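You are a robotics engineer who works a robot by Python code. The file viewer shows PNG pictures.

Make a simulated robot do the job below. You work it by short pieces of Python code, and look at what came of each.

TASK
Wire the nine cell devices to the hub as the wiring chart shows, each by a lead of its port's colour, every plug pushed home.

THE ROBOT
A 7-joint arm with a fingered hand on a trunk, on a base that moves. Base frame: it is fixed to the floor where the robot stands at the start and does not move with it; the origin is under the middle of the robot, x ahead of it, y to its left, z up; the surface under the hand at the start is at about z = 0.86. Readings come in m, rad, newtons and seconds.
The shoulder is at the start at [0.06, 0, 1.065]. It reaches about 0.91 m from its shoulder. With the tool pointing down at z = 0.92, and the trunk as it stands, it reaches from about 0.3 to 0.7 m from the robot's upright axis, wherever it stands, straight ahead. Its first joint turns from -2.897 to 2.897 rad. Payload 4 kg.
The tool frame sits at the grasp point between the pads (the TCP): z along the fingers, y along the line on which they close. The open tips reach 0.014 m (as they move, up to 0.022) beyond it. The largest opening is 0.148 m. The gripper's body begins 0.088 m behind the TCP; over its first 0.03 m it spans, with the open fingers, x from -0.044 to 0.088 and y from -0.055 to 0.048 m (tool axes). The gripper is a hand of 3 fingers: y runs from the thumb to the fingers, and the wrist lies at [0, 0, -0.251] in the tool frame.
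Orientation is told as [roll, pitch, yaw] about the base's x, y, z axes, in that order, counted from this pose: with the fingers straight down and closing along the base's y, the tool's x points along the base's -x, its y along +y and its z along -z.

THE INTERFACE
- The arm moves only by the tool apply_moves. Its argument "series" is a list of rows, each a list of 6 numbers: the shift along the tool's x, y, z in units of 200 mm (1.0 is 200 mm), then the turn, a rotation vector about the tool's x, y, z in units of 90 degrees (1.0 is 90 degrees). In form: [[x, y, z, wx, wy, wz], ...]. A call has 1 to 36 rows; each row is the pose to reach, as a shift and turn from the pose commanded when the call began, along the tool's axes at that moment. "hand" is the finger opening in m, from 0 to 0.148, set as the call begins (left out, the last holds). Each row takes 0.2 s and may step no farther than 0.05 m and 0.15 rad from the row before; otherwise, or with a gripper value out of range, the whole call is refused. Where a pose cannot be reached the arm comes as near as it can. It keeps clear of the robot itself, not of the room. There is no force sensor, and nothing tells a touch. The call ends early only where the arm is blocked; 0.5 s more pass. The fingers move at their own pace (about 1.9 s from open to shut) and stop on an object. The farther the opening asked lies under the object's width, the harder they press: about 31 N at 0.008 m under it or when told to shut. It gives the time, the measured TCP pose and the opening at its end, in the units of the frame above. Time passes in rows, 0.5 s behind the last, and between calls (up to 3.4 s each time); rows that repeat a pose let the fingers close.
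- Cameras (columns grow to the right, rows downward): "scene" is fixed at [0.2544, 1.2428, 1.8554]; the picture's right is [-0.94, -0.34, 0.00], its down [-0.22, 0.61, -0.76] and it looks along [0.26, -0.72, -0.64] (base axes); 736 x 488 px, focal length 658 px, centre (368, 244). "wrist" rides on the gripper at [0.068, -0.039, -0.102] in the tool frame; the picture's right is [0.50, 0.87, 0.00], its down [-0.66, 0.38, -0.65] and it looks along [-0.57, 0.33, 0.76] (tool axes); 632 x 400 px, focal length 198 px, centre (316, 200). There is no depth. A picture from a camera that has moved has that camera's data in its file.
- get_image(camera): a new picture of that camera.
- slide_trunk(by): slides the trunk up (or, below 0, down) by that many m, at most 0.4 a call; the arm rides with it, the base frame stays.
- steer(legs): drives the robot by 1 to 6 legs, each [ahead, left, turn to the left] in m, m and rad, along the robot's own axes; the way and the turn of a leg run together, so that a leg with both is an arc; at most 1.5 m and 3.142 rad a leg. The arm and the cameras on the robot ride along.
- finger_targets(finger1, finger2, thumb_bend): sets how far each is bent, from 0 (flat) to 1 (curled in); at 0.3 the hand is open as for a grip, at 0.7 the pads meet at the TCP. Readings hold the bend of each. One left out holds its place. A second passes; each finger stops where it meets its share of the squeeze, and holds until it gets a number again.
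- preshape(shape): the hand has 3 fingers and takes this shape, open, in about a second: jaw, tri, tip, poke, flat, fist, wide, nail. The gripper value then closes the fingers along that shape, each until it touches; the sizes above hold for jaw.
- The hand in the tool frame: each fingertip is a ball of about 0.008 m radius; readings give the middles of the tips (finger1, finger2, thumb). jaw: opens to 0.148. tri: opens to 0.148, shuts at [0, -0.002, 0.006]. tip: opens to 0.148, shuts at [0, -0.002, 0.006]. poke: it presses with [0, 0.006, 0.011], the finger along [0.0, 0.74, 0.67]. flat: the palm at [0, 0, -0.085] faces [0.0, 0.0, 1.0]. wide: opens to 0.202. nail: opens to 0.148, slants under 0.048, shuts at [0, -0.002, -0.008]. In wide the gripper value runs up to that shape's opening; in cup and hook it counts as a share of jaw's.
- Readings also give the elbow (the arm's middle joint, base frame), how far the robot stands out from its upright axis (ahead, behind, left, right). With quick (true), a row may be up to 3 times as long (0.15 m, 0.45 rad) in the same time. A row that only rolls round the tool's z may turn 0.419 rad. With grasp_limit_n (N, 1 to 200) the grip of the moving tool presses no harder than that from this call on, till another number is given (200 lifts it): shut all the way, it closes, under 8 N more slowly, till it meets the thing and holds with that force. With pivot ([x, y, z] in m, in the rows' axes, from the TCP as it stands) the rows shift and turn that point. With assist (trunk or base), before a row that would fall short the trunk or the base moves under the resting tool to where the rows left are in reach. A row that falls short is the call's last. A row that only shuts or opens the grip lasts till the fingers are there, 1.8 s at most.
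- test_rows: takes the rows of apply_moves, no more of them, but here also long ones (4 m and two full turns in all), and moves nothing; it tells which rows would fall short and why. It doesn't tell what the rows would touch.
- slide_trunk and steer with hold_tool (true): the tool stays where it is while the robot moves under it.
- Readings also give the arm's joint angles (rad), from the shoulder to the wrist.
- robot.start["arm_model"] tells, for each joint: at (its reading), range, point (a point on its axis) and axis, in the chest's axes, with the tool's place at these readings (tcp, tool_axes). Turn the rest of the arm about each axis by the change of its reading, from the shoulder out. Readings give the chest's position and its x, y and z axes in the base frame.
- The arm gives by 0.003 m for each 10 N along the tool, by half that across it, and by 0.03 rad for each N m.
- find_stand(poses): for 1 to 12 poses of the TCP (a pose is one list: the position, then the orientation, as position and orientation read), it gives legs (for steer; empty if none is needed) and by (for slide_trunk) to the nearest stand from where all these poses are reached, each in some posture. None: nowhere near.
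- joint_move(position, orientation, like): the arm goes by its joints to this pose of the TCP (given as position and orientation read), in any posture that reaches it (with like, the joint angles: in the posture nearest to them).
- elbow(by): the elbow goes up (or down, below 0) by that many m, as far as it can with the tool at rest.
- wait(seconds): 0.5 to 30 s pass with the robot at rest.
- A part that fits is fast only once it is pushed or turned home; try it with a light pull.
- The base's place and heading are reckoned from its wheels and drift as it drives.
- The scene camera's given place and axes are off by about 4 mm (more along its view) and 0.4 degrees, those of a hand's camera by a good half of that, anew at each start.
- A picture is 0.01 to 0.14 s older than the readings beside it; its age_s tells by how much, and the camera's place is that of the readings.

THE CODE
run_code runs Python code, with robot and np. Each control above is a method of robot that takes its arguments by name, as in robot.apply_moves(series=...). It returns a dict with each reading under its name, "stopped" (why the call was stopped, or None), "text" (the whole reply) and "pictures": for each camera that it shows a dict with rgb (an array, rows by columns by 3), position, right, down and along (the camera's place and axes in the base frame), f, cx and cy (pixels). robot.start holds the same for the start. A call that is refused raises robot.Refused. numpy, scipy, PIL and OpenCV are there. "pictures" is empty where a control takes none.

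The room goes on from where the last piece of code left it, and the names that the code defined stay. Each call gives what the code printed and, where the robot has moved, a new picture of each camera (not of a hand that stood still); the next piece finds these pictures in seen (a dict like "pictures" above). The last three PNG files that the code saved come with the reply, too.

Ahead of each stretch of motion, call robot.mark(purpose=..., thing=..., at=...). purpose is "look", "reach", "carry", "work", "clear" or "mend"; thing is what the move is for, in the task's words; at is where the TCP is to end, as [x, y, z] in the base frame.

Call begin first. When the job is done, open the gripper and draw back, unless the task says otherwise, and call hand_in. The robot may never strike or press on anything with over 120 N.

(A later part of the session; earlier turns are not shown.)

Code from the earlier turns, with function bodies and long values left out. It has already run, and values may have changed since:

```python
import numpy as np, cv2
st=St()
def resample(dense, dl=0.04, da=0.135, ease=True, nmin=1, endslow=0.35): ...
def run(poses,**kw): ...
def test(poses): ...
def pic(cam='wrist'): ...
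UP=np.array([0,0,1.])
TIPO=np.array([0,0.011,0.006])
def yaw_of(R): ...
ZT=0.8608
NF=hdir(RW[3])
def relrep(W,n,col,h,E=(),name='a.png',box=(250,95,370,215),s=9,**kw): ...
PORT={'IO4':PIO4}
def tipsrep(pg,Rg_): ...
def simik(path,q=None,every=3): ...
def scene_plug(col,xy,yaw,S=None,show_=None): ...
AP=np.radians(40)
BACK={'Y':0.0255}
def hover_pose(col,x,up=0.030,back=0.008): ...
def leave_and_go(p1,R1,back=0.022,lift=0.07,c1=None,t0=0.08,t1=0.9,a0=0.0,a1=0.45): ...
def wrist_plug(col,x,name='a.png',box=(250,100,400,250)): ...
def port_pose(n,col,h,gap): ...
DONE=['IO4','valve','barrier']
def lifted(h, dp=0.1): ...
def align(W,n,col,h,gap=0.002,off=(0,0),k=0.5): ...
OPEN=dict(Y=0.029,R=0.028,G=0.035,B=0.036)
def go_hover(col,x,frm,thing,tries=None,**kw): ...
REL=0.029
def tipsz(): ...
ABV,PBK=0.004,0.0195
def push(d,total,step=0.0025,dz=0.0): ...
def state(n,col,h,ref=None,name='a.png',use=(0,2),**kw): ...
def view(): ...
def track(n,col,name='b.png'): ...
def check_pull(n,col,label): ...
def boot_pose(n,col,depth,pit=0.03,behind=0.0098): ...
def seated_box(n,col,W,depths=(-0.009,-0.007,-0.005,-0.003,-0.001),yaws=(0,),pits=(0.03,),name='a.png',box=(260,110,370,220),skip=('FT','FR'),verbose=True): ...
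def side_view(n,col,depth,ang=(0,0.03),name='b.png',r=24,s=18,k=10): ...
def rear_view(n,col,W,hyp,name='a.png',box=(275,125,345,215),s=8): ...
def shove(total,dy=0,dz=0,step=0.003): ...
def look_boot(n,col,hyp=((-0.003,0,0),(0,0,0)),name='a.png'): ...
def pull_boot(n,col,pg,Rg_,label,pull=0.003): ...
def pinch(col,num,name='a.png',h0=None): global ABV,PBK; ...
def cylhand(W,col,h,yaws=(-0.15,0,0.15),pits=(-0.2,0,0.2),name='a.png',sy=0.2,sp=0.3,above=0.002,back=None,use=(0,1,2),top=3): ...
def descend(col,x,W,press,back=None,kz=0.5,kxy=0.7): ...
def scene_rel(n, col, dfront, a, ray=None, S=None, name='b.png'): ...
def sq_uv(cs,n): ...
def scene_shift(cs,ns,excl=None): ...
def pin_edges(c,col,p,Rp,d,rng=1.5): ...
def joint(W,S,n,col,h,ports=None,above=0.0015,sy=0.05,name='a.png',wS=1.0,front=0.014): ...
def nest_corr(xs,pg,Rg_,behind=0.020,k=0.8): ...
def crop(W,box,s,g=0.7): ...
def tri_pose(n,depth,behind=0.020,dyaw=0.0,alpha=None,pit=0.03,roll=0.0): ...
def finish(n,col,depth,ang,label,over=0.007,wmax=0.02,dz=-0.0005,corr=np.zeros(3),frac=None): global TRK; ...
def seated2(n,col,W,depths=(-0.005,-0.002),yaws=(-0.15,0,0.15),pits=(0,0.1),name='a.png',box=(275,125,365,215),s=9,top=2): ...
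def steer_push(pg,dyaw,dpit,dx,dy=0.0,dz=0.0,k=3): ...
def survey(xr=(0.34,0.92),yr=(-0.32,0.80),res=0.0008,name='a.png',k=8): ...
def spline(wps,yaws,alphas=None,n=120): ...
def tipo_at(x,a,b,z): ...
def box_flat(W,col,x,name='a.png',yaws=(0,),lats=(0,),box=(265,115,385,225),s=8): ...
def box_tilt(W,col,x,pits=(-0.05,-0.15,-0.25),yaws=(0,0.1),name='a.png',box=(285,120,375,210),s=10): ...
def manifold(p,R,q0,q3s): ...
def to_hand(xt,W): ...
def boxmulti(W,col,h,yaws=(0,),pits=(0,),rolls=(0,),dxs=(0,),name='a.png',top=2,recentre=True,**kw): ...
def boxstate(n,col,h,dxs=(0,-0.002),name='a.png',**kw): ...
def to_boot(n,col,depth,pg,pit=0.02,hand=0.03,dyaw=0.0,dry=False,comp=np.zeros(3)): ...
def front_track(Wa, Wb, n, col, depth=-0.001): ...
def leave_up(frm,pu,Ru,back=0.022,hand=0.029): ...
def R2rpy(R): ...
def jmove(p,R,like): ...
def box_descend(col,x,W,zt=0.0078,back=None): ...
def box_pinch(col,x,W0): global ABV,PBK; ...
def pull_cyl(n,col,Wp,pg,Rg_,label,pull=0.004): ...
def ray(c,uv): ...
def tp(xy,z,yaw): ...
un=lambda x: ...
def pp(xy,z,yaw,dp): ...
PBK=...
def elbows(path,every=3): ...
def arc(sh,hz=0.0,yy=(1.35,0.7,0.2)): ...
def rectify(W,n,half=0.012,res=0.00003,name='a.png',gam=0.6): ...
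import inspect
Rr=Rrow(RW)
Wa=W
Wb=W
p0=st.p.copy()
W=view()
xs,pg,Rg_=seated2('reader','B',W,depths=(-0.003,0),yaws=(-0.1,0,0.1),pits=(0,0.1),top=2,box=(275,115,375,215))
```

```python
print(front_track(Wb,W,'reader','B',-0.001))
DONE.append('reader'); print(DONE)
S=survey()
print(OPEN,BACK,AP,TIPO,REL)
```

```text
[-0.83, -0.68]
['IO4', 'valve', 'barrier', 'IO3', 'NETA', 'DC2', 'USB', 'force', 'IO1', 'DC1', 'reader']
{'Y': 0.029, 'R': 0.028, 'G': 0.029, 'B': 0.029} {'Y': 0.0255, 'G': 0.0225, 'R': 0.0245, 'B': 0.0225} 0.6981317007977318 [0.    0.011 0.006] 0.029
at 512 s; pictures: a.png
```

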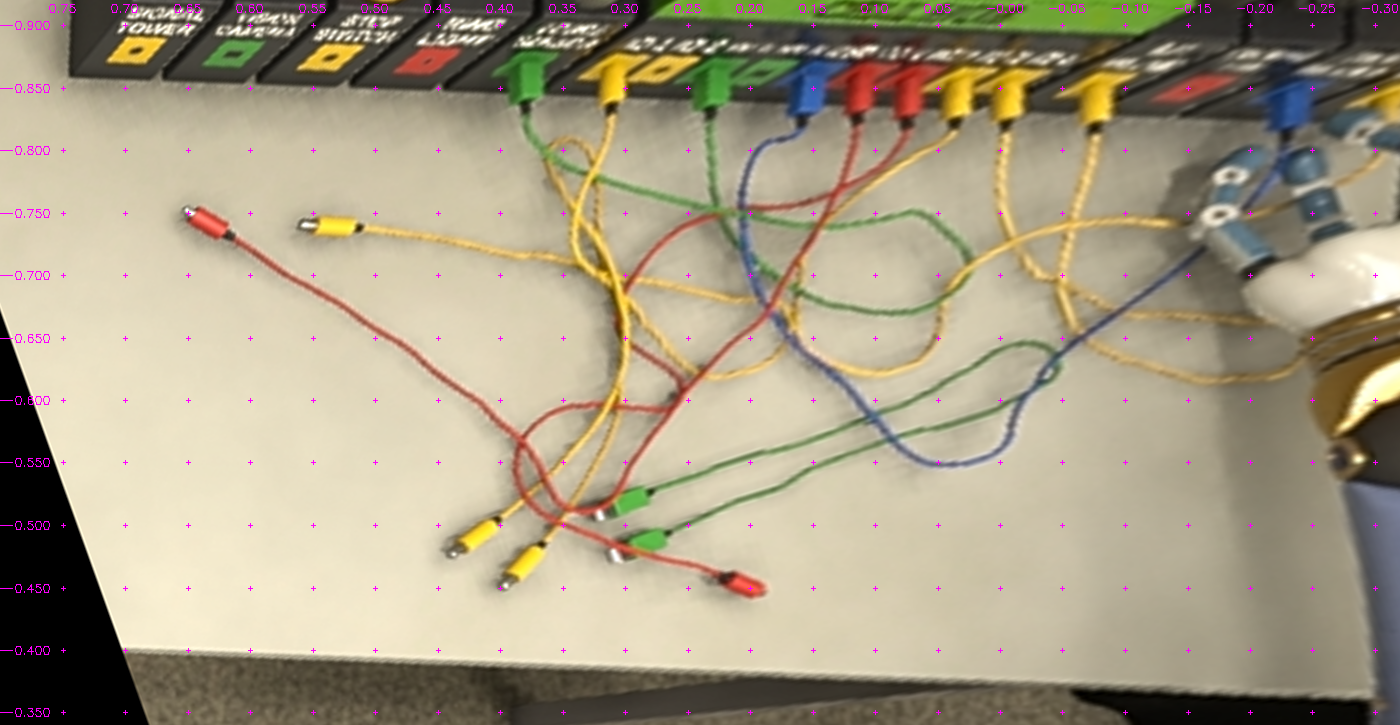

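```python
col='R'; n='fan'
x=scene_plug(col,(0.748,0.645),1.0,S=S,show_='b.png')+[.001,.002,0]
p1,R1=hover_pose(col,x)
path=leave_and_go(p1,R1,back=0.03,lift=0.09)
print(len(path)); test(path); simik(path,every=3); E_=elbows(path,every=3)
print(np.round([p for p,R in path[::2]],3))
```

```text
scene plug [0.7467 0.6482 1.0418] 0.095
26
every row is in reach
fingertips at the last pose, as now bent (base frame): [[0.744, 0.611, 0.899], [0.71, 0.631, 0.898], [0.741, 0.645, 0.922]]
0 [ 1.5   1.82  1.56  1.65  0.74 -0.32  0.61] 0.0
3 [ 1.6   1.74  1.55  1.81  0.8  -0.42  0.63] 0.0
6 [ 1.49  1.44  1.57  1.93  1.27 -0.62  0.53] 0.0
9 [ 1.3   1.32  1.62  1.95  1.48 -0.79  0.5 ] 0.0
12 [ 1.07  1.26  1.62  1.92  1.55 -0.88  0.52] 0.0
15 [ 0.82  1.26  1.6   1.87  1.53 -0.88  0.55] 0.0
18 [ 0.54  1.29  1.56  1.72  1.54 -0.88  0.5 ] 0.0
21 [ 0.24  1.35  1.53  1.45  1.57 -0.89  0.34] 0.0
24 [-0.06  1.45  1.53  1.08  1.62 -0.89  0.12] 0.0
25 [-0.09  1.47  1.52  1.04  1.62 -0.89  0.1 ] 0.0
0 elbow [ 0.21 -0.18  0.98] wrist [ 0.53 -0.17  0.97] 0.0
3 elbow [ 0.18 -0.19  1.  ] wrist [ 0.5  -0.15  1.  ] 0.0
6 elbow [ 0.21 -0.18  1.11] wrist [ 0.52 -0.08  1.1 ] 0.0
9 elbow [ 0.27 -0.16  1.15] wrist [0.55 0.01 1.14] 0.0
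12 elbow [ 0.33 -0.12  1.17] wrist [0.57 0.1  1.16] 0.0
15 elbow [ 0.39 -0.06  1.17] wrist [0.59 0.2  1.16] 0.0
18 elbow [0.44 0.01 1.16] wrist [0.61 0.29 1.15] 0.0
21 elbow [0.48 0.1  1.13] wrist [0.63 0.39 1.14] 0.0
24 elbow [0.48 0.2  1.1 ] wrist [0.65 0.48 1.11] 0.0
25 elbow [0.48 0.21 1.1 ] wrist [0.65 0.49 1.1 ] 0.0
[[ 0.774 -0.174  0.907]
 [ 0.744 -0.173  0.909]
 [ 0.73  -0.129  0.94 ]
 [ 0.723 -0.055  0.955]
 [ 0.72   0.021  0.962]
 [ 0.719  0.098  0.965]
 [ 0.718  0.174  0.966]
 [ 0.718  0.251  0.965]
 [ 0.719  0.327  0.962]
 [ 0.721  0.403  0.957]
 [ 0.723  0.479  0.95 ]
 [ 0.726  0.555  0.938]
 [ 0.731  0.617  0.919]]
at 512 s; pictures: scene, wrist, b.png
```

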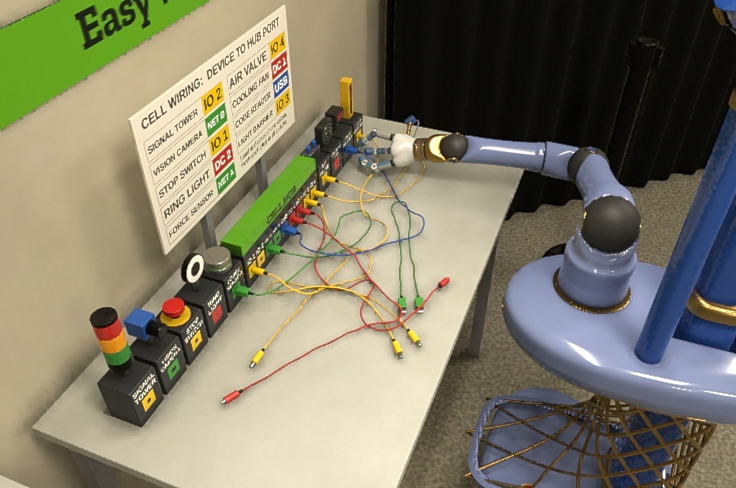

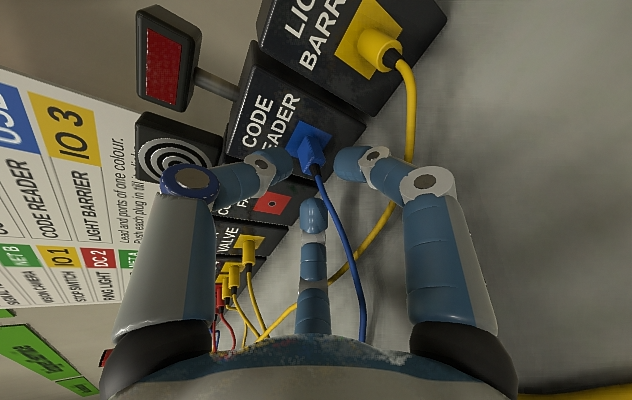

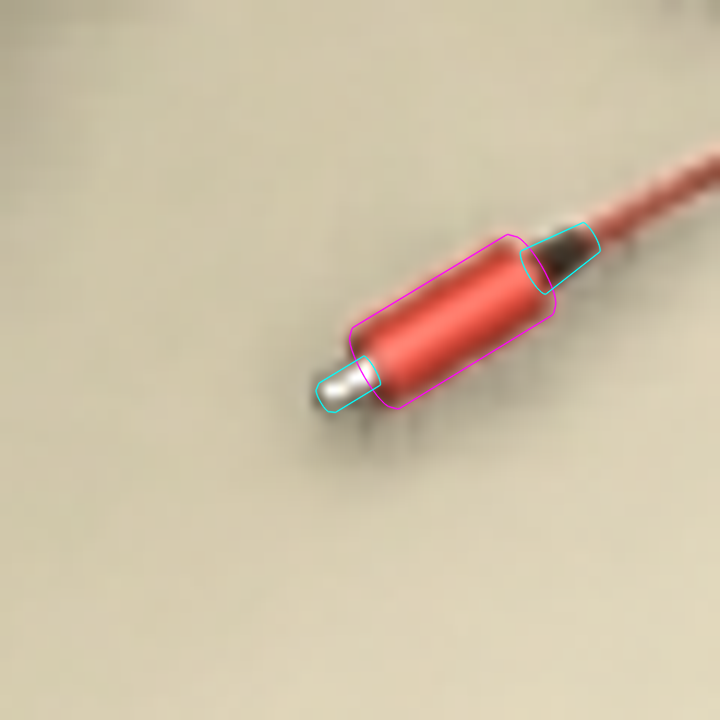

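```python
ok=go_hover(col,x,'code reader','free red plug of the DC 1 lead',back=0.03,lift=0.09)
x,W=wrist_plug(col,x)
```

```text
t 513.0 rows 3 err mm [ 0.7  0.1 -1.8] rad [ 0.001 -0.002  0.006] q [1.595, 1.826, 1.538, 1.756, 0.724, -0.333, 0.613] 
t 518.0 rows 23 err mm [-0.7 -2.2  0.3] rad [-0.004  0.003  0.003] q [-0.089, 1.44, 1.47, 1.047, 1.669, -0.855, 0.101] 
vs cmd: cam [-2.4 -1.  -0.1] [-0.0015 -0.0009  0.0033] read [-0.7 -2.   0.4] [-0.001   0.0006  0.0044] fk [-1.7 -1.2  0.7] [-0.0013 -0.0001  0.0053]
wrist plug [0.7465 0.6501 1.0539] 0.079 edges [0.7467 0.6498 1.0389] 59 0.29
at 519 s; pictures: scene, wrist, a.png
```

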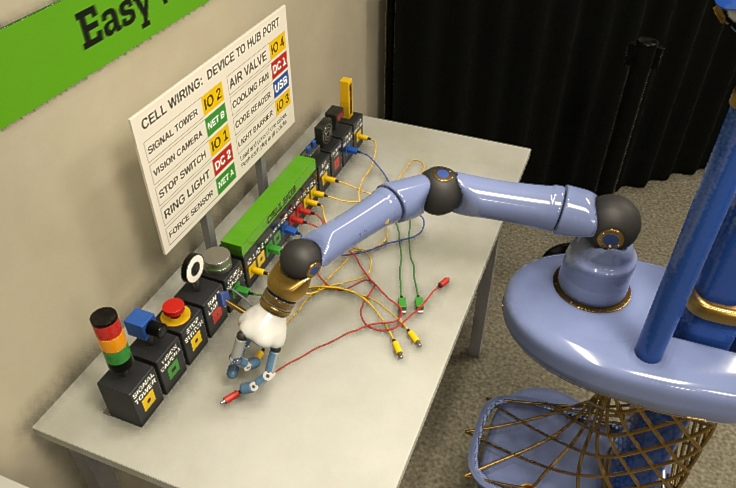

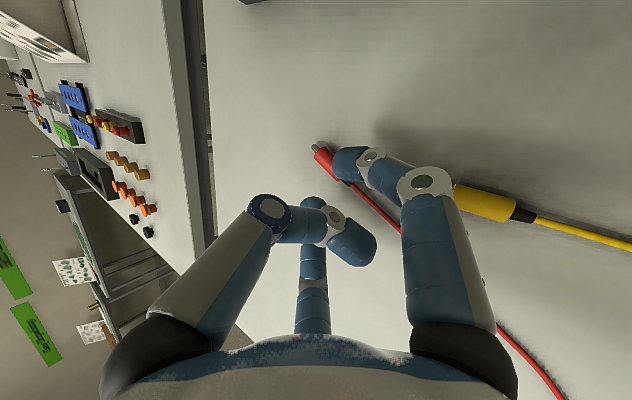

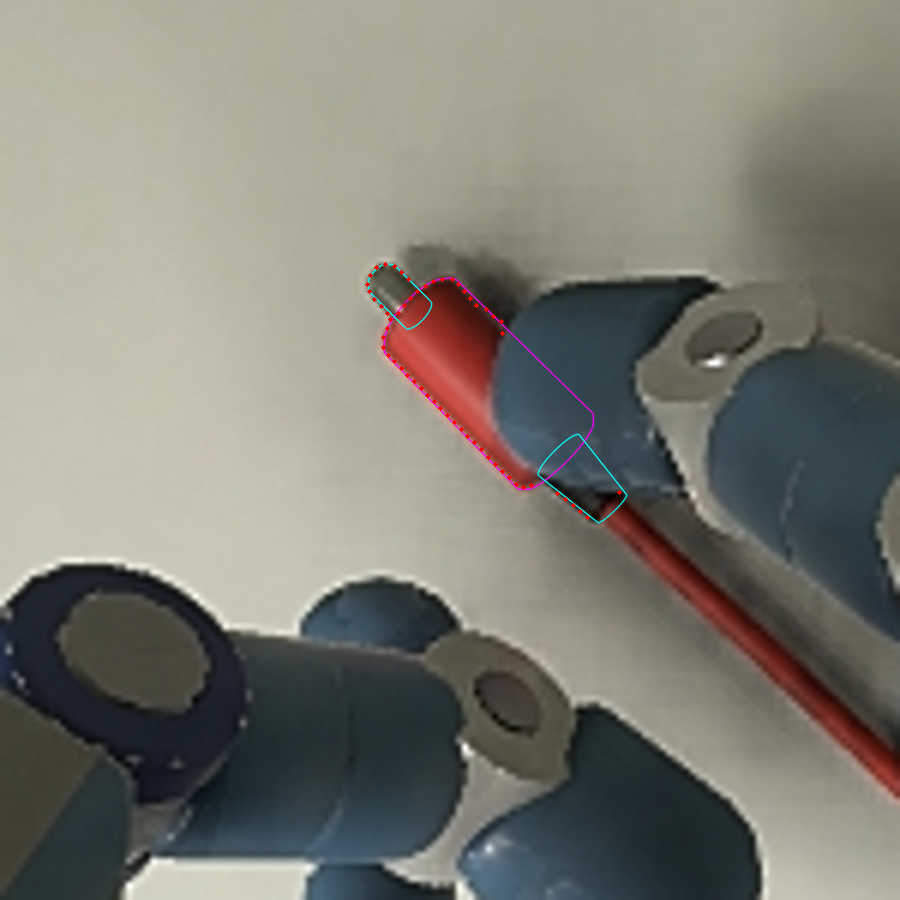

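```python
robot.mark(purpose='reach',thing='free red plug of the DC 1 lead',at=[float(x[0]),float(x[1]),ZT+0.018])
hz=descend(col,x,W,0.004)
if hz<0.0198: h=pinch(col,0.9); print(h.round(4),ABV,PBK)
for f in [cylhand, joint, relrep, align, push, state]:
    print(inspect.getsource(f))
```

```text
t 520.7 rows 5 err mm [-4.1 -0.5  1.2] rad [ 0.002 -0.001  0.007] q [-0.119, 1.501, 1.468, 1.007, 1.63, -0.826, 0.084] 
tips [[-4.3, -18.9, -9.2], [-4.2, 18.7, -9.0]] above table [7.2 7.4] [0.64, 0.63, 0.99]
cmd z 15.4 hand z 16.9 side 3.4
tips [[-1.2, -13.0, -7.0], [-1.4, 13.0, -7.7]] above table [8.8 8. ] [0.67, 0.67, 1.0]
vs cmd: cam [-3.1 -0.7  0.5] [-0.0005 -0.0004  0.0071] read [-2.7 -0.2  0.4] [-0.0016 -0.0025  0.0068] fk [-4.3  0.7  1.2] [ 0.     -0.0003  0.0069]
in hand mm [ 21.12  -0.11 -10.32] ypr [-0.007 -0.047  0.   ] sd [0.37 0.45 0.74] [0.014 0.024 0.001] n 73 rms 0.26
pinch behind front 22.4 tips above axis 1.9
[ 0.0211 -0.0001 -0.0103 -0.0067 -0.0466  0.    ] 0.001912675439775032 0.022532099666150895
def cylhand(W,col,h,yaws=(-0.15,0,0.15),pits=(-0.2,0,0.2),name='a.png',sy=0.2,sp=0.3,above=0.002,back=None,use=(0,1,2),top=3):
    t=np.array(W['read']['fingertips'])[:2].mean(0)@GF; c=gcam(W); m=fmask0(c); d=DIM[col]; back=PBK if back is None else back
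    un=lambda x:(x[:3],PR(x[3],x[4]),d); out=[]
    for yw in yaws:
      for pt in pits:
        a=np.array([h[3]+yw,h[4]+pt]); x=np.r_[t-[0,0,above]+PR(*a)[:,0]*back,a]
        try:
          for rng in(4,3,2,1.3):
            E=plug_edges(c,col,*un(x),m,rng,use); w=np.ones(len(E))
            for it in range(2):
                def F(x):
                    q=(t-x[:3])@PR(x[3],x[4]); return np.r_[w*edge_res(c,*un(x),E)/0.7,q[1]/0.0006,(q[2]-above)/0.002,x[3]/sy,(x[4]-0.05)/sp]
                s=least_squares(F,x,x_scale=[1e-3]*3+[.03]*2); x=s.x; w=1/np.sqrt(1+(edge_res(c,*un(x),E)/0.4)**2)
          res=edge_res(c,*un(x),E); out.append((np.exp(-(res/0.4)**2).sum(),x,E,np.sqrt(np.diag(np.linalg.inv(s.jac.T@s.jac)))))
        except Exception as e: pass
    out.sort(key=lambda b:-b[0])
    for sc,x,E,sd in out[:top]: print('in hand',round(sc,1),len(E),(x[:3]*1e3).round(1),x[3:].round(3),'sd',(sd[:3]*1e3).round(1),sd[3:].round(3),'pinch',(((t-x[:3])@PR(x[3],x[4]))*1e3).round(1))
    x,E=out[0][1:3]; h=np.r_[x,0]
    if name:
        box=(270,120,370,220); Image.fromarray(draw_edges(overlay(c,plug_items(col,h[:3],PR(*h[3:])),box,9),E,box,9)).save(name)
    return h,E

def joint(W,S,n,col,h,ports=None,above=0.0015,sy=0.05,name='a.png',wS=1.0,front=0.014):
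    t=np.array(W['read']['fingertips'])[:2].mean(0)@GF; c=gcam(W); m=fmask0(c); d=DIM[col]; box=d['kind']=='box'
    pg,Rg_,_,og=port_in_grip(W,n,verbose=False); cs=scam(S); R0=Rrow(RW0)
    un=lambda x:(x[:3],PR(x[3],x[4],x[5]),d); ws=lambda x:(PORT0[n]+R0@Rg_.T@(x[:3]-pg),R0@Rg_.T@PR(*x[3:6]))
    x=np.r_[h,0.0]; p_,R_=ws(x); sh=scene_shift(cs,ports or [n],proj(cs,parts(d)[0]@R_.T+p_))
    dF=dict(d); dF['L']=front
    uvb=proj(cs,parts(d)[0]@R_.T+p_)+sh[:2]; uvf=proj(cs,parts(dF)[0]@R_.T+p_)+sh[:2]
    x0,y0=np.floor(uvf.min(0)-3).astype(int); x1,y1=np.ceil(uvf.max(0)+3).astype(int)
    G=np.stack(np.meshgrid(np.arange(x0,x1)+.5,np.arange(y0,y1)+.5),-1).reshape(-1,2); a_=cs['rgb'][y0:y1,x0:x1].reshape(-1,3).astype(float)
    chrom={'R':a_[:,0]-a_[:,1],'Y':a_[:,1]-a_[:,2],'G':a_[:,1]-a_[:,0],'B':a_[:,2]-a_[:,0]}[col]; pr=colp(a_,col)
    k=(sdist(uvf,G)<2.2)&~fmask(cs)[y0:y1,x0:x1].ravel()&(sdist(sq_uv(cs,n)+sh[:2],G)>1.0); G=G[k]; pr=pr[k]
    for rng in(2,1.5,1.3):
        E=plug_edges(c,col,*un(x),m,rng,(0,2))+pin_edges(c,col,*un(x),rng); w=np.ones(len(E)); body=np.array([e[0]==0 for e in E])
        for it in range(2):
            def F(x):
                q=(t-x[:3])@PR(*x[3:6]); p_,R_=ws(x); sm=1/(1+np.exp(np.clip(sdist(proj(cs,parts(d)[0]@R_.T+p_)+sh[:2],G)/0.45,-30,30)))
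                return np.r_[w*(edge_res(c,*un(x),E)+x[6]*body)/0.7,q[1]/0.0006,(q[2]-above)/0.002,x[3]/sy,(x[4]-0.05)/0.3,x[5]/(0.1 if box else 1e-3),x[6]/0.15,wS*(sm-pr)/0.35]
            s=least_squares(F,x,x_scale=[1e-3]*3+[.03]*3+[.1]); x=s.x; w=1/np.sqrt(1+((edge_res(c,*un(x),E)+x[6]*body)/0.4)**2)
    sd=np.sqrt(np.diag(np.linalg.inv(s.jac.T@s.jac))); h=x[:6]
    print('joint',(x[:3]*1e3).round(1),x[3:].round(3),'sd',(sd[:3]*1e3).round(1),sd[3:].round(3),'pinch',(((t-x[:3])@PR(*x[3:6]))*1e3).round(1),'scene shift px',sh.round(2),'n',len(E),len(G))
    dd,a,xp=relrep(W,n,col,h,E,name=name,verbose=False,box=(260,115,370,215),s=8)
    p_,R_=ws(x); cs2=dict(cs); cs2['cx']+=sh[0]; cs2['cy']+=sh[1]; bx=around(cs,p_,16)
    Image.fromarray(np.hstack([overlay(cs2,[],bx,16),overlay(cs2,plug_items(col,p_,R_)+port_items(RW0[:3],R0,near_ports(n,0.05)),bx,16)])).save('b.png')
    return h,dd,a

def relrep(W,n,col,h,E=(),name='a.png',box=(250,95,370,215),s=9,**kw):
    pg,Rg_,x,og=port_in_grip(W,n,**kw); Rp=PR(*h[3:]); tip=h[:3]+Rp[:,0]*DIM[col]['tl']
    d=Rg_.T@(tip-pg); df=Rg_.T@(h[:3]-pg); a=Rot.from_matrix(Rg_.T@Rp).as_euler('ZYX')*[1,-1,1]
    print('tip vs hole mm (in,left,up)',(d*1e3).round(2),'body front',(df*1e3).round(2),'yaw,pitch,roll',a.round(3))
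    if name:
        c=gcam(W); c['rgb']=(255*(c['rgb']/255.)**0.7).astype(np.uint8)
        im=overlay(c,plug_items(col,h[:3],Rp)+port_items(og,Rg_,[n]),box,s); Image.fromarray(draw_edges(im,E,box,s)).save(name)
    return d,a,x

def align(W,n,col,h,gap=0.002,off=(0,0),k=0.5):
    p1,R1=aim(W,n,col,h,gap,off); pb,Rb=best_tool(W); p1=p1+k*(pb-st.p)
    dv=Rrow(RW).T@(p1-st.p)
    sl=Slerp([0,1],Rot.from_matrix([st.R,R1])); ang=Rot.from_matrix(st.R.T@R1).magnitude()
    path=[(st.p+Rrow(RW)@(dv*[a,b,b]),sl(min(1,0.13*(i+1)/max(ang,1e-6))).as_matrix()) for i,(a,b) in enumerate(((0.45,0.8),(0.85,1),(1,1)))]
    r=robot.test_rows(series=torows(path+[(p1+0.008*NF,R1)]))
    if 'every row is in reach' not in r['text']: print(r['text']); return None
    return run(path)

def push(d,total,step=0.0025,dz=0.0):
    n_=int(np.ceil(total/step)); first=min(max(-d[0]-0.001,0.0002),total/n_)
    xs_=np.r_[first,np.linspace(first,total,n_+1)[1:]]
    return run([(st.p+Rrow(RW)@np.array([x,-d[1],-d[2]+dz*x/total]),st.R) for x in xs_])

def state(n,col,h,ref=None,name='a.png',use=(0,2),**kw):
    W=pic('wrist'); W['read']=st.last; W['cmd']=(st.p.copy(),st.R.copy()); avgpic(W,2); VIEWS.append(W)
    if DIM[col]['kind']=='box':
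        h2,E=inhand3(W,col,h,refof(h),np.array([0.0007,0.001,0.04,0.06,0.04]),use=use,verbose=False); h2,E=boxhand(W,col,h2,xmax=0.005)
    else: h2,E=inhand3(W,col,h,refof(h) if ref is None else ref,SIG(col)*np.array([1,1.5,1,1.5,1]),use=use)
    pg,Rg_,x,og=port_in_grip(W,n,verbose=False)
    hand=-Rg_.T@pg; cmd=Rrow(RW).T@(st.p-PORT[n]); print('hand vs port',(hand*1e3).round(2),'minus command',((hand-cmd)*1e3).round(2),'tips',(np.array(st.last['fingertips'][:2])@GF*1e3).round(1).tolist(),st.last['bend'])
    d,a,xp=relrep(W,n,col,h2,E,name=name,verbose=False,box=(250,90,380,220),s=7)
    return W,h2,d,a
at 522 s; pictures: scene, wrist, a.png
```

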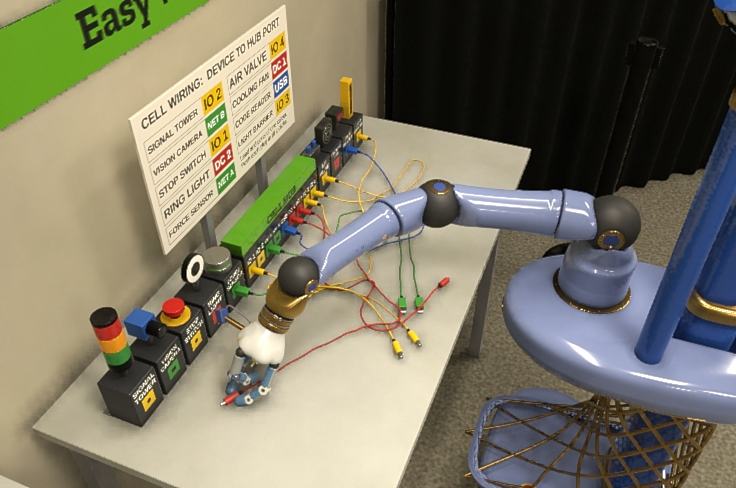

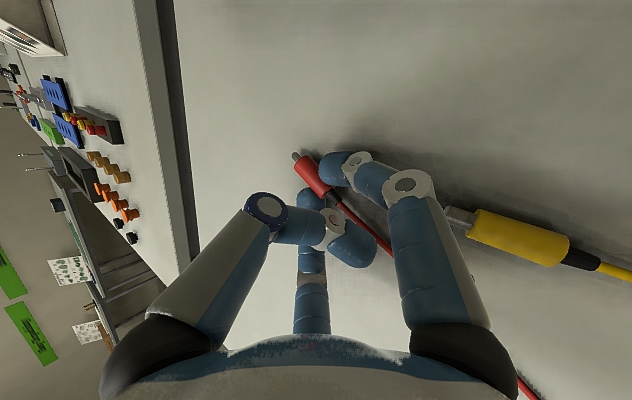

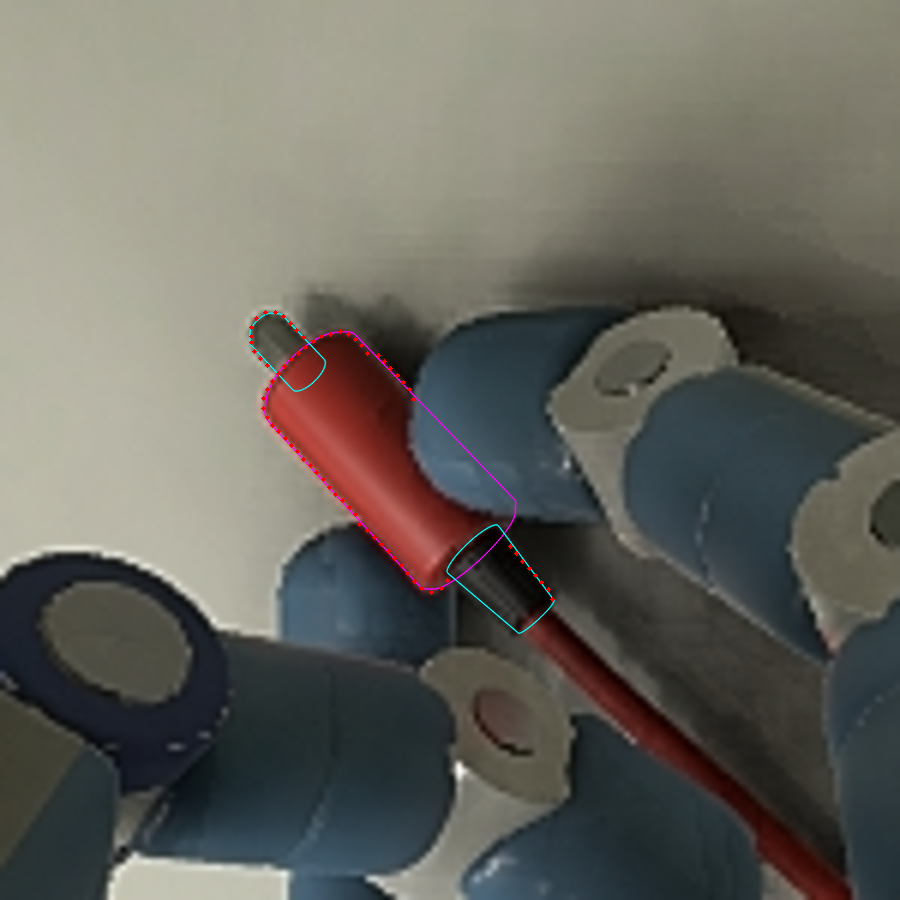

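```python
hl=lifted(h,0.12)
p1,R1=port_pose(n,col,hl,0.012); print(p1.round(4),yaw_of(R1),np.degrees(np.arccos(-R1[2,2])))
y1=yaw_of(R1); y0=yaw_of(st.R)
wps=[st.p+[-0.002,-0.004,0.03],np.array([0.705,0.53,ZT+0.13]),np.array([0.685,0.30,ZT+0.19]),np.array([0.69,0.05,ZT+0.17]),np.array([0.735,-0.088,ZT+0.085]),p1]
path=resample(spline(wps,[y0,0.9,0.55,0.15,y1,y1],[None,None,None,None,R1,R1]),endslow=0.25)
print(len(path)); test(path); simik(path,every=3); E_=elbows(path,every=3); print(np.round([p for p,R in path],3)[[0,1,2,3,-6,-5,-4,-3,-2,-1]])
```

```text
[ 0.7862 -0.0996  0.9105] -0.029910085348637566 33.797180155598646
24
every row is in reach
fingertips at the last pose, as now bent (base frame): [[0.784, -0.113, 0.904], [0.785, -0.087, 0.903], [0.741, -0.099, 0.927]]
0 [-0.12  1.48  1.49  0.99  1.65 -0.86  0.07] 0.0
3 [ 0.16  1.28  1.53  1.4   1.62 -0.92  0.38] 0.0
6 [ 0.47  1.15  1.63  1.69  1.64 -0.95  0.57] 0.0
9 [ 0.79  1.1   1.73  1.87  1.67 -0.98  0.65] 0.0
12 [ 1.07  1.1   1.81  1.96  1.69 -1.01  0.66] 0.0
15 [ 1.28  1.15  1.79  1.97  1.65 -1.01  0.64] 0.0
18 [ 1.35  1.22  1.68  1.84  1.61 -1.    0.54] 0.0
21 [ 1.22  1.35  1.54  1.52  1.59 -1.    0.38] 0.0
23 [ 1.12  1.39  1.51  1.37  1.58 -0.98  0.33] 0.0
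0 elbow [0.48 0.22 1.09] wrist [0.66 0.49 1.09] 0.0
3 elbow [0.47 0.13 1.16] wrist [0.61 0.42 1.17] 0.0
6 elbow [0.44 0.04 1.2 ] wrist [0.58 0.33 1.22] 0.0
9 elbow [ 0.38 -0.04  1.22] wrist [0.55 0.24 1.24] 0.0
12 elbow [ 0.32 -0.1   1.22] wrist [0.53 0.14 1.25] 0.0
15 elbow [ 0.27 -0.14  1.21] wrist [0.53 0.06 1.23] 0.0
18 elbow [ 0.25 -0.15  1.18] wrist [ 0.55 -0.03  1.2 ] 0.0
21 elbow [ 0.29 -0.15  1.14] wrist [ 0.61 -0.09  1.14] 0.0
23 elbow [ 0.32 -0.14  1.12] wrist [ 0.65 -0.1   1.12] 0.0
[[ 0.737  0.633  0.898]
 [ 0.729  0.612  0.931]
 [ 0.719  0.584  0.957]
 [ 0.71   0.552  0.978]
 [ 0.702 -0.02   0.998]
 [ 0.712 -0.053  0.977]
 [ 0.728 -0.081  0.954]
 [ 0.754 -0.097  0.93 ]
 [ 0.778 -0.1    0.915]
 [ 0.786 -0.1    0.911]]
at 522 s; pictures: scene, wrist
```

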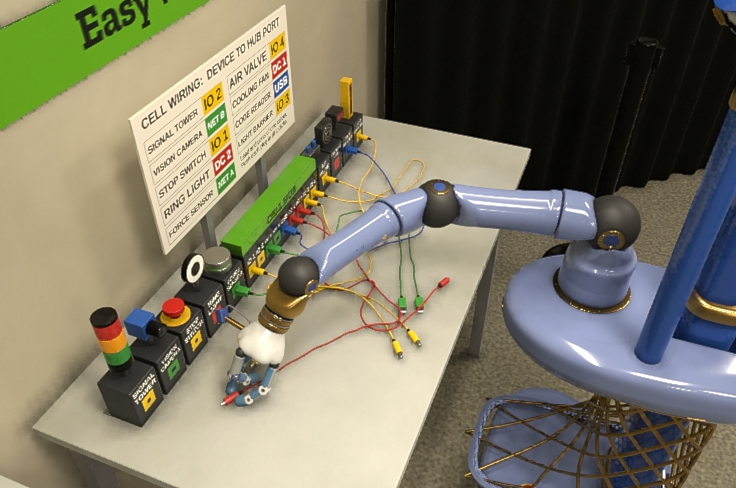

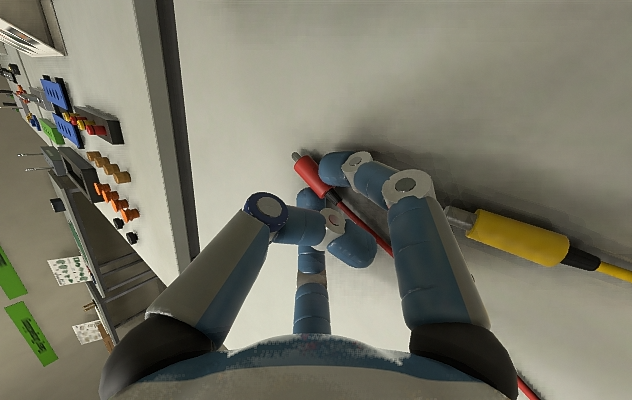

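```python
robot.mark(purpose='carry',thing='red plug of the DC 1 lead to the cooling fan',at=p1.tolist())
run(path); tipsz()
W=view(); h,E=cylhand(W,col,hl); S=pic('scene'); S['rgb']=np.mean([pic('scene')['rgb'] for _ in range(6)],0).round().astype(np.uint8)
h,d,a=joint(W,S,n,col,h,wS=0)
```

```text
t 526.9 rows 24 err mm [ 0.1  0.9 -1.5] rad [ 0.    -0.002  0.007] q [1.124, 1.381, 1.487, 1.386, 1.595, -0.956, 0.326] 
tips [[-1.9, -11.9, -7.6], [-1.6, 12.5, -8.5]] above table [40.7 39.9] [0.67, 0.66, 1.0]
in hand 42.4 73 [ 20.4  -0.  -10.9] [-0.018  0.007] sd [0.4 0.9 1.5] [0.045 0.075] pinch [-22.2  -0.1   3. ]
in hand 42.3 73 [ 20.4  -0.1 -10.8] [-0.02  0.01] sd [0.4 0.8 1.4] [0.042 0.071] pinch [-22.1  -0.1   3. ]
in hand 42.3 73 [ 20.4  -0.  -10.9] [-0.017  0.006] sd [0.4 0.9 1.5] [0.045 0.075] pinch [-22.2  -0.1   3. ]
joint [ 20.2  -0.5 -10. ] [-0.03   0.027 -0.    -0.163] sd [0.3 0.5 0.8] [0.019 0.031 0.001 0.106] pinch [-22.    0.2   2.5] scene shift px [-0.2  -0.36  0.14] n 82 94
tip vs hole mm (in,left,up) [-13.12   0.1   -3.27] body front [-21.53   0.24  -2.91] yaw,pitch,roll [-0.016 -0.043 -0.002]
at 527 s; pictures: scene, wrist, a.png, b.png
```

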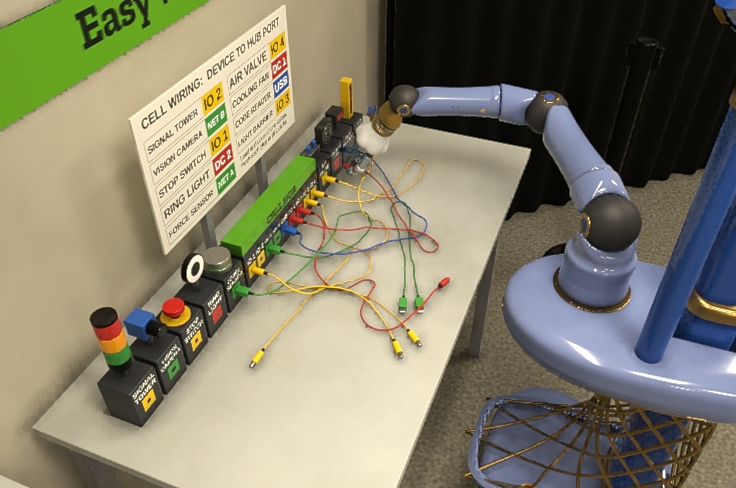

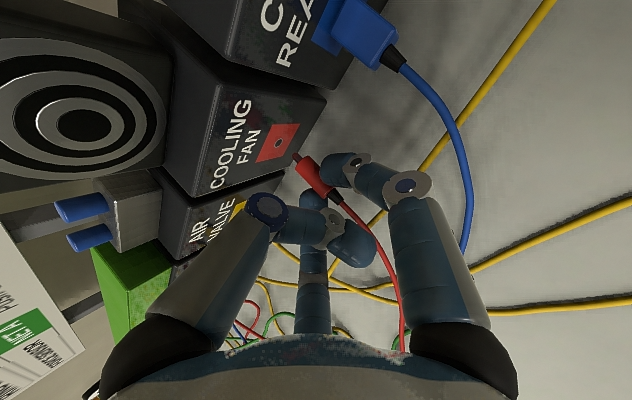

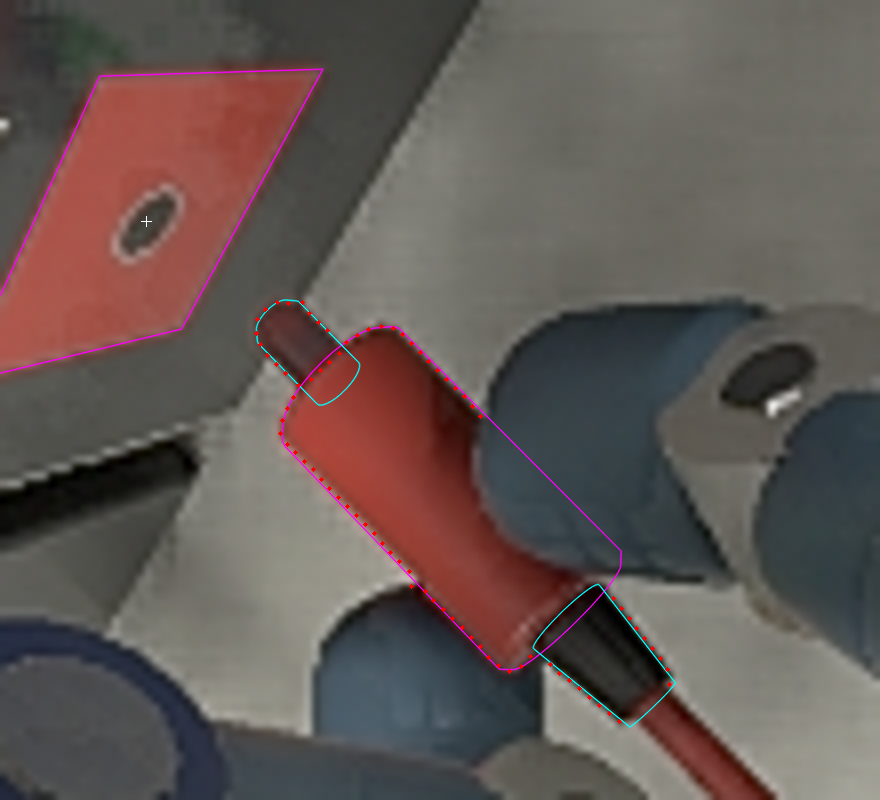

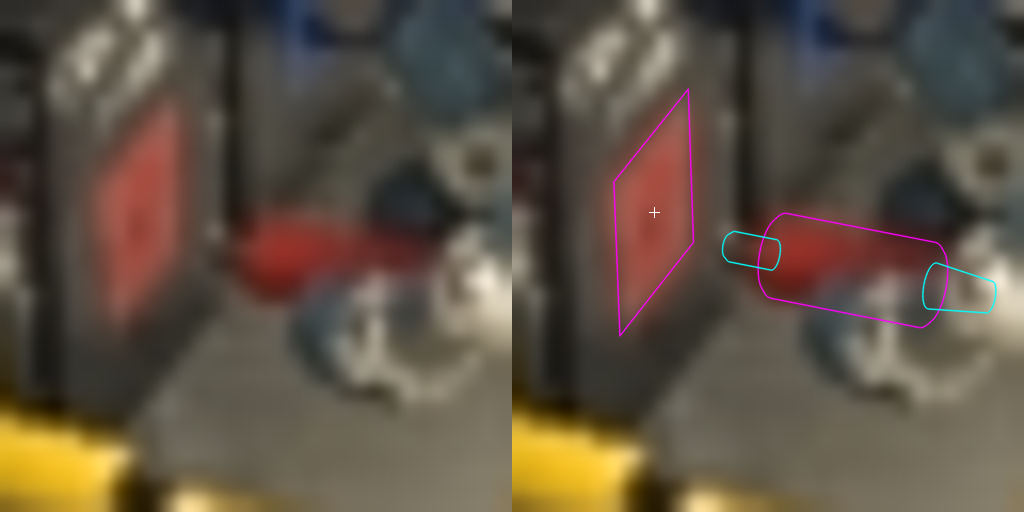

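```python
robot.mark(purpose='carry',thing='red plug to the cooling fan port',at=(st.p+0.011*NF+0.003*UP).tolist())
align(W,n,col,h,gap=0.002); tipsz()
W=view(); S=pic('scene'); h,d,a=joint(W,S,n,col,h,wS=0,above=0.0025)
```

```text
t 527.9 rows 3 err mm [ 0.5  1.1 -1.3] rad [-0.002  0.001  0.006] q [1.119, 1.393, 1.491, 1.372, 1.581, -0.918, 0.307] 
tips [[-1.9, -11.9, -7.6], [-1.6, 12.5, -8.5]] above table [42.3 41.4] [0.67, 0.66, 1.0]
joint [ 20.1  -0.5 -10. ] [-0.035  0.037 -0.    -0.151] sd [0.3 0.5 0.8] [0.02  0.032 0.001 0.106] pinch [-21.8  -0.    2.8] scene shift px [-0.29 -0.29  0.19] n 82 78
tip vs hole mm (in,left,up) [-2.17  0.62  0.15] body front [-10.58   0.68   0.09] yaw,pitch,roll [-0.007  0.007 -0.001]
at 528 s; pictures: scene, wrist, a.png, b.png
```

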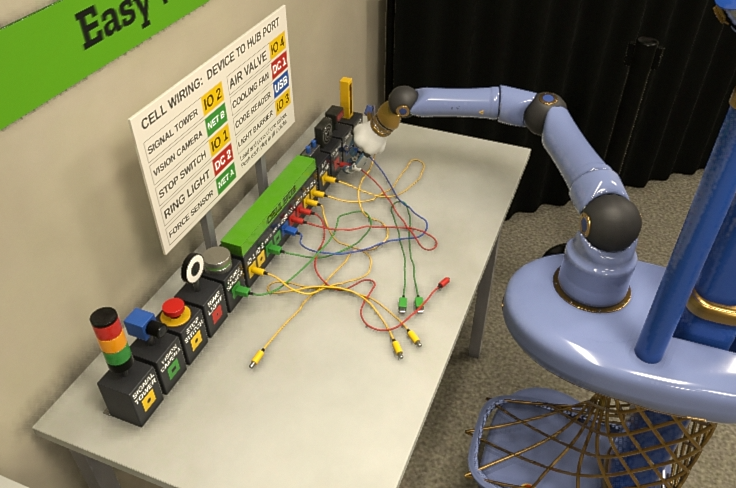

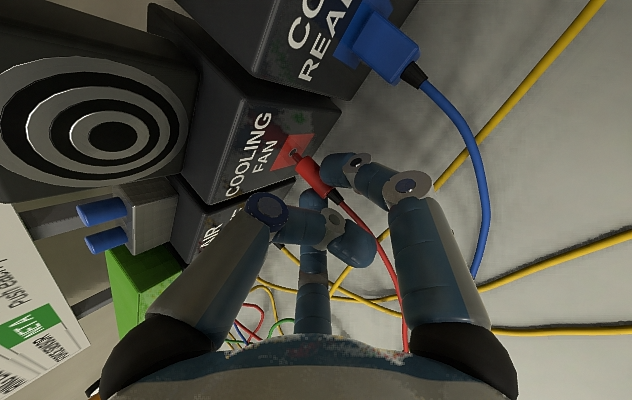

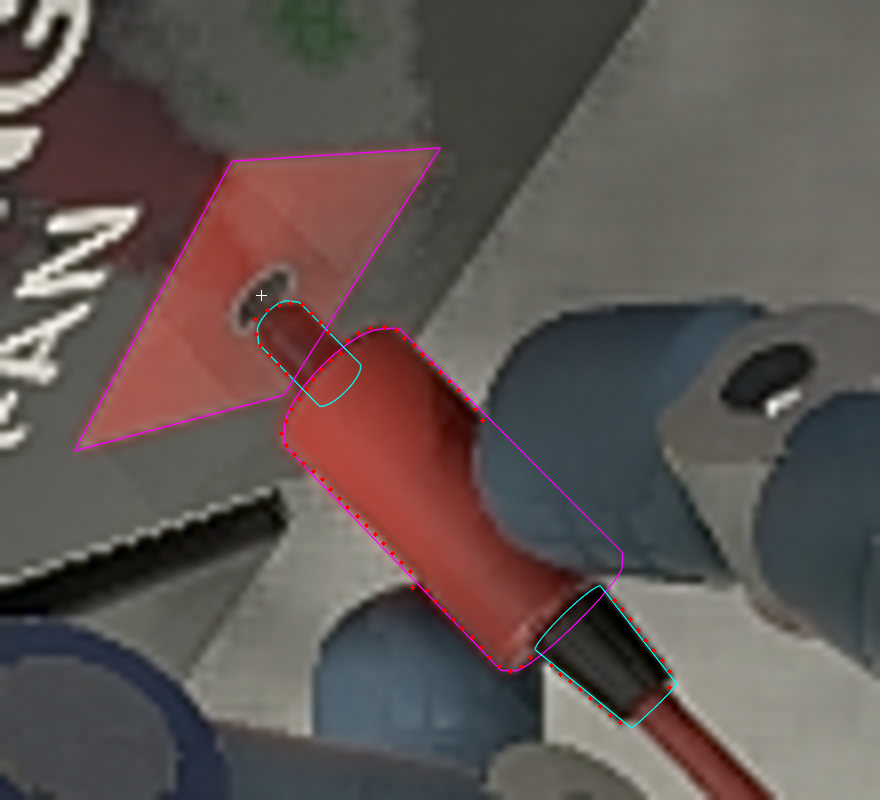

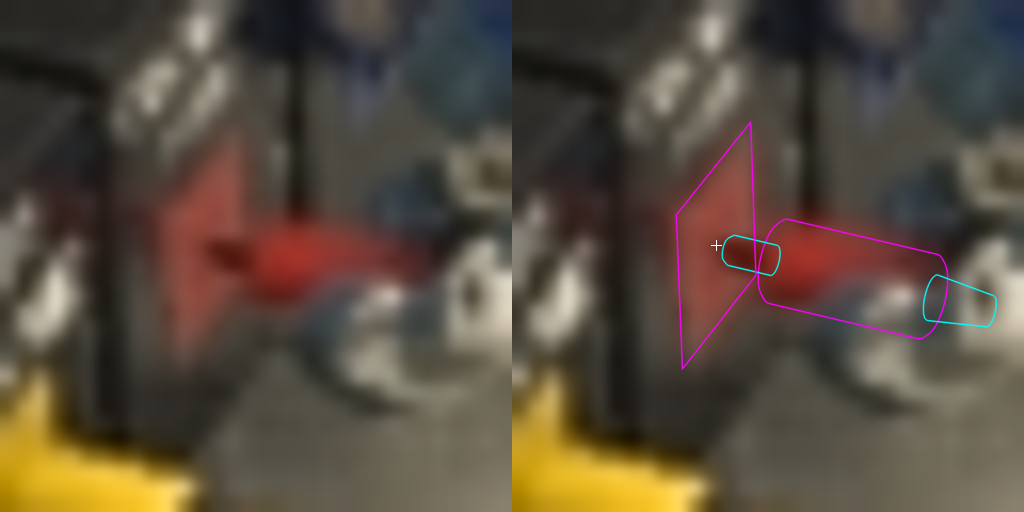

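```python
robot.mark(purpose='work',thing='push the red plug into the cooling fan port',at=(st.p+0.006*NF).tolist())
push(d*[1,0.8,1],0.0052,step=0.002); tipsz()
W=view(); xs,pg,Rg_=seated2(n,col,W,depths=(-0.008,-0.005),yaws=(-0.1,0,0.1),pits=(-0.05,0.05)); tipsrep(pg,Rg_)
print('hand',(-Rg_.T@pg*1e3).round(1),'cmd',(Rr.T@(st.p-PORT[n])*1e3).round(1))
```

```text
t 528.8 rows 4 err mm [-1.5  0.3  0.8] rad [-0.002  0.001  0.006] q [1.107, 1.395, 1.491, 1.346, 1.59, -0.922, 0.293] 
tips [[-2.5, -11.7, -8.0], [-1.5, 12.2, -10.1]] above table [43.9 41.8] [0.67, 0.66, 1.0]
fan front -6.8 yaw,pitch [-0.078  0.107] sd 0.2 [0.022 0.033] n 60 score 47.8
fan front -7.6 yaw,pitch [-0.019  0.033] sd 0.3 [0.023 0.038] n 66 score 46.7
tips vs port [[-28.9, -12.4, 3.7], [-28.7, 11.6, 1.7], [-71.1, -1.7, 26.3]] [0.67, 0.66, 1.0] 0.0346
hand [-26.5  -0.6  11.7] cmd [-24.9  -0.7  10.4]
at 529 s; pictures: scene, wrist, a.png
```

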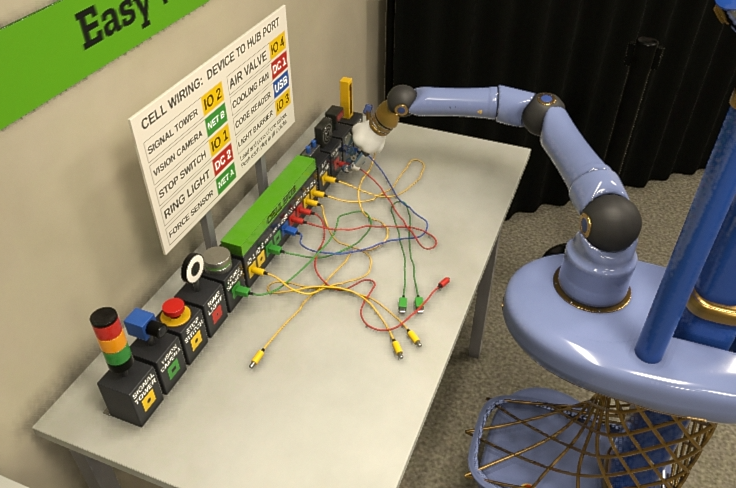

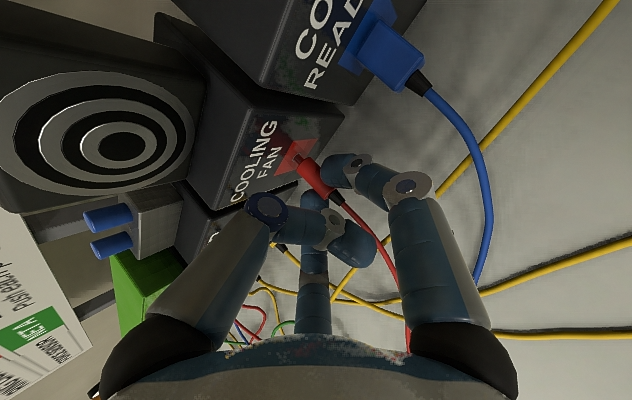

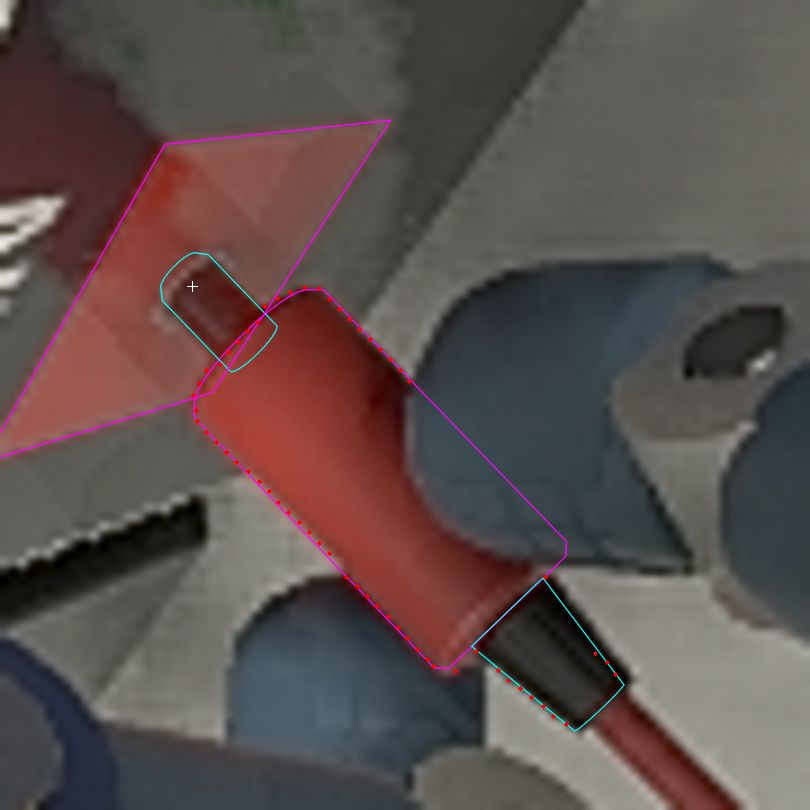

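```python
run([(st.p+Rr@np.array([v,0.0002,0]),st.R) for v in(0.0015,0.003)]); tipsz()
W=view(); xs,pg,Rg_=seated2(n,col,W,depths=(-0.008,-0.005),yaws=(-0.1,0,0.1),pits=(-0.05,0.05),top=3); tipsrep(pg,Rg_)
print('hand',(-Rg_.T@pg*1e3).round(1),'cmd',(Rr.T@(st.p-PORT[n])*1e3).round(1))
```

```text
t 529.5 rows 2 err mm [-2.   0.9  0.2] rad [-0.001  0.002  0.004] q [1.094, 1.396, 1.491, 1.328, 1.593, -0.925, 0.284] 
tips [[-3.2, -12.2, -9.2], [-2.6, 12.9, -11.6]] above table [42.1 39.7] [0.67, 0.65, 0.99]
fan front -6.6 yaw,pitch [-0.013  0.034] sd 0.3 [0.022 0.037] n 66 score 45.5
fan front -6.6 yaw,pitch [-0.013  0.033] sd 0.3 [0.022 0.037] n 66 score 45.4
fan front -6.6 yaw,pitch [-0.013  0.033] sd 0.3 [0.022 0.037] n 66 score 45.4
tips vs port [[-26.5, -12.8, 3.0], [-26.7, 12.3, 0.7], [-67.9, -1.6, 26.8]] [0.67, 0.65, 0.99] 0.0344
hand [-23.3  -0.5  12.1] cmd [-21.9  -0.5  10.4]
at 529 s; pictures: scene, wrist, a.png
```

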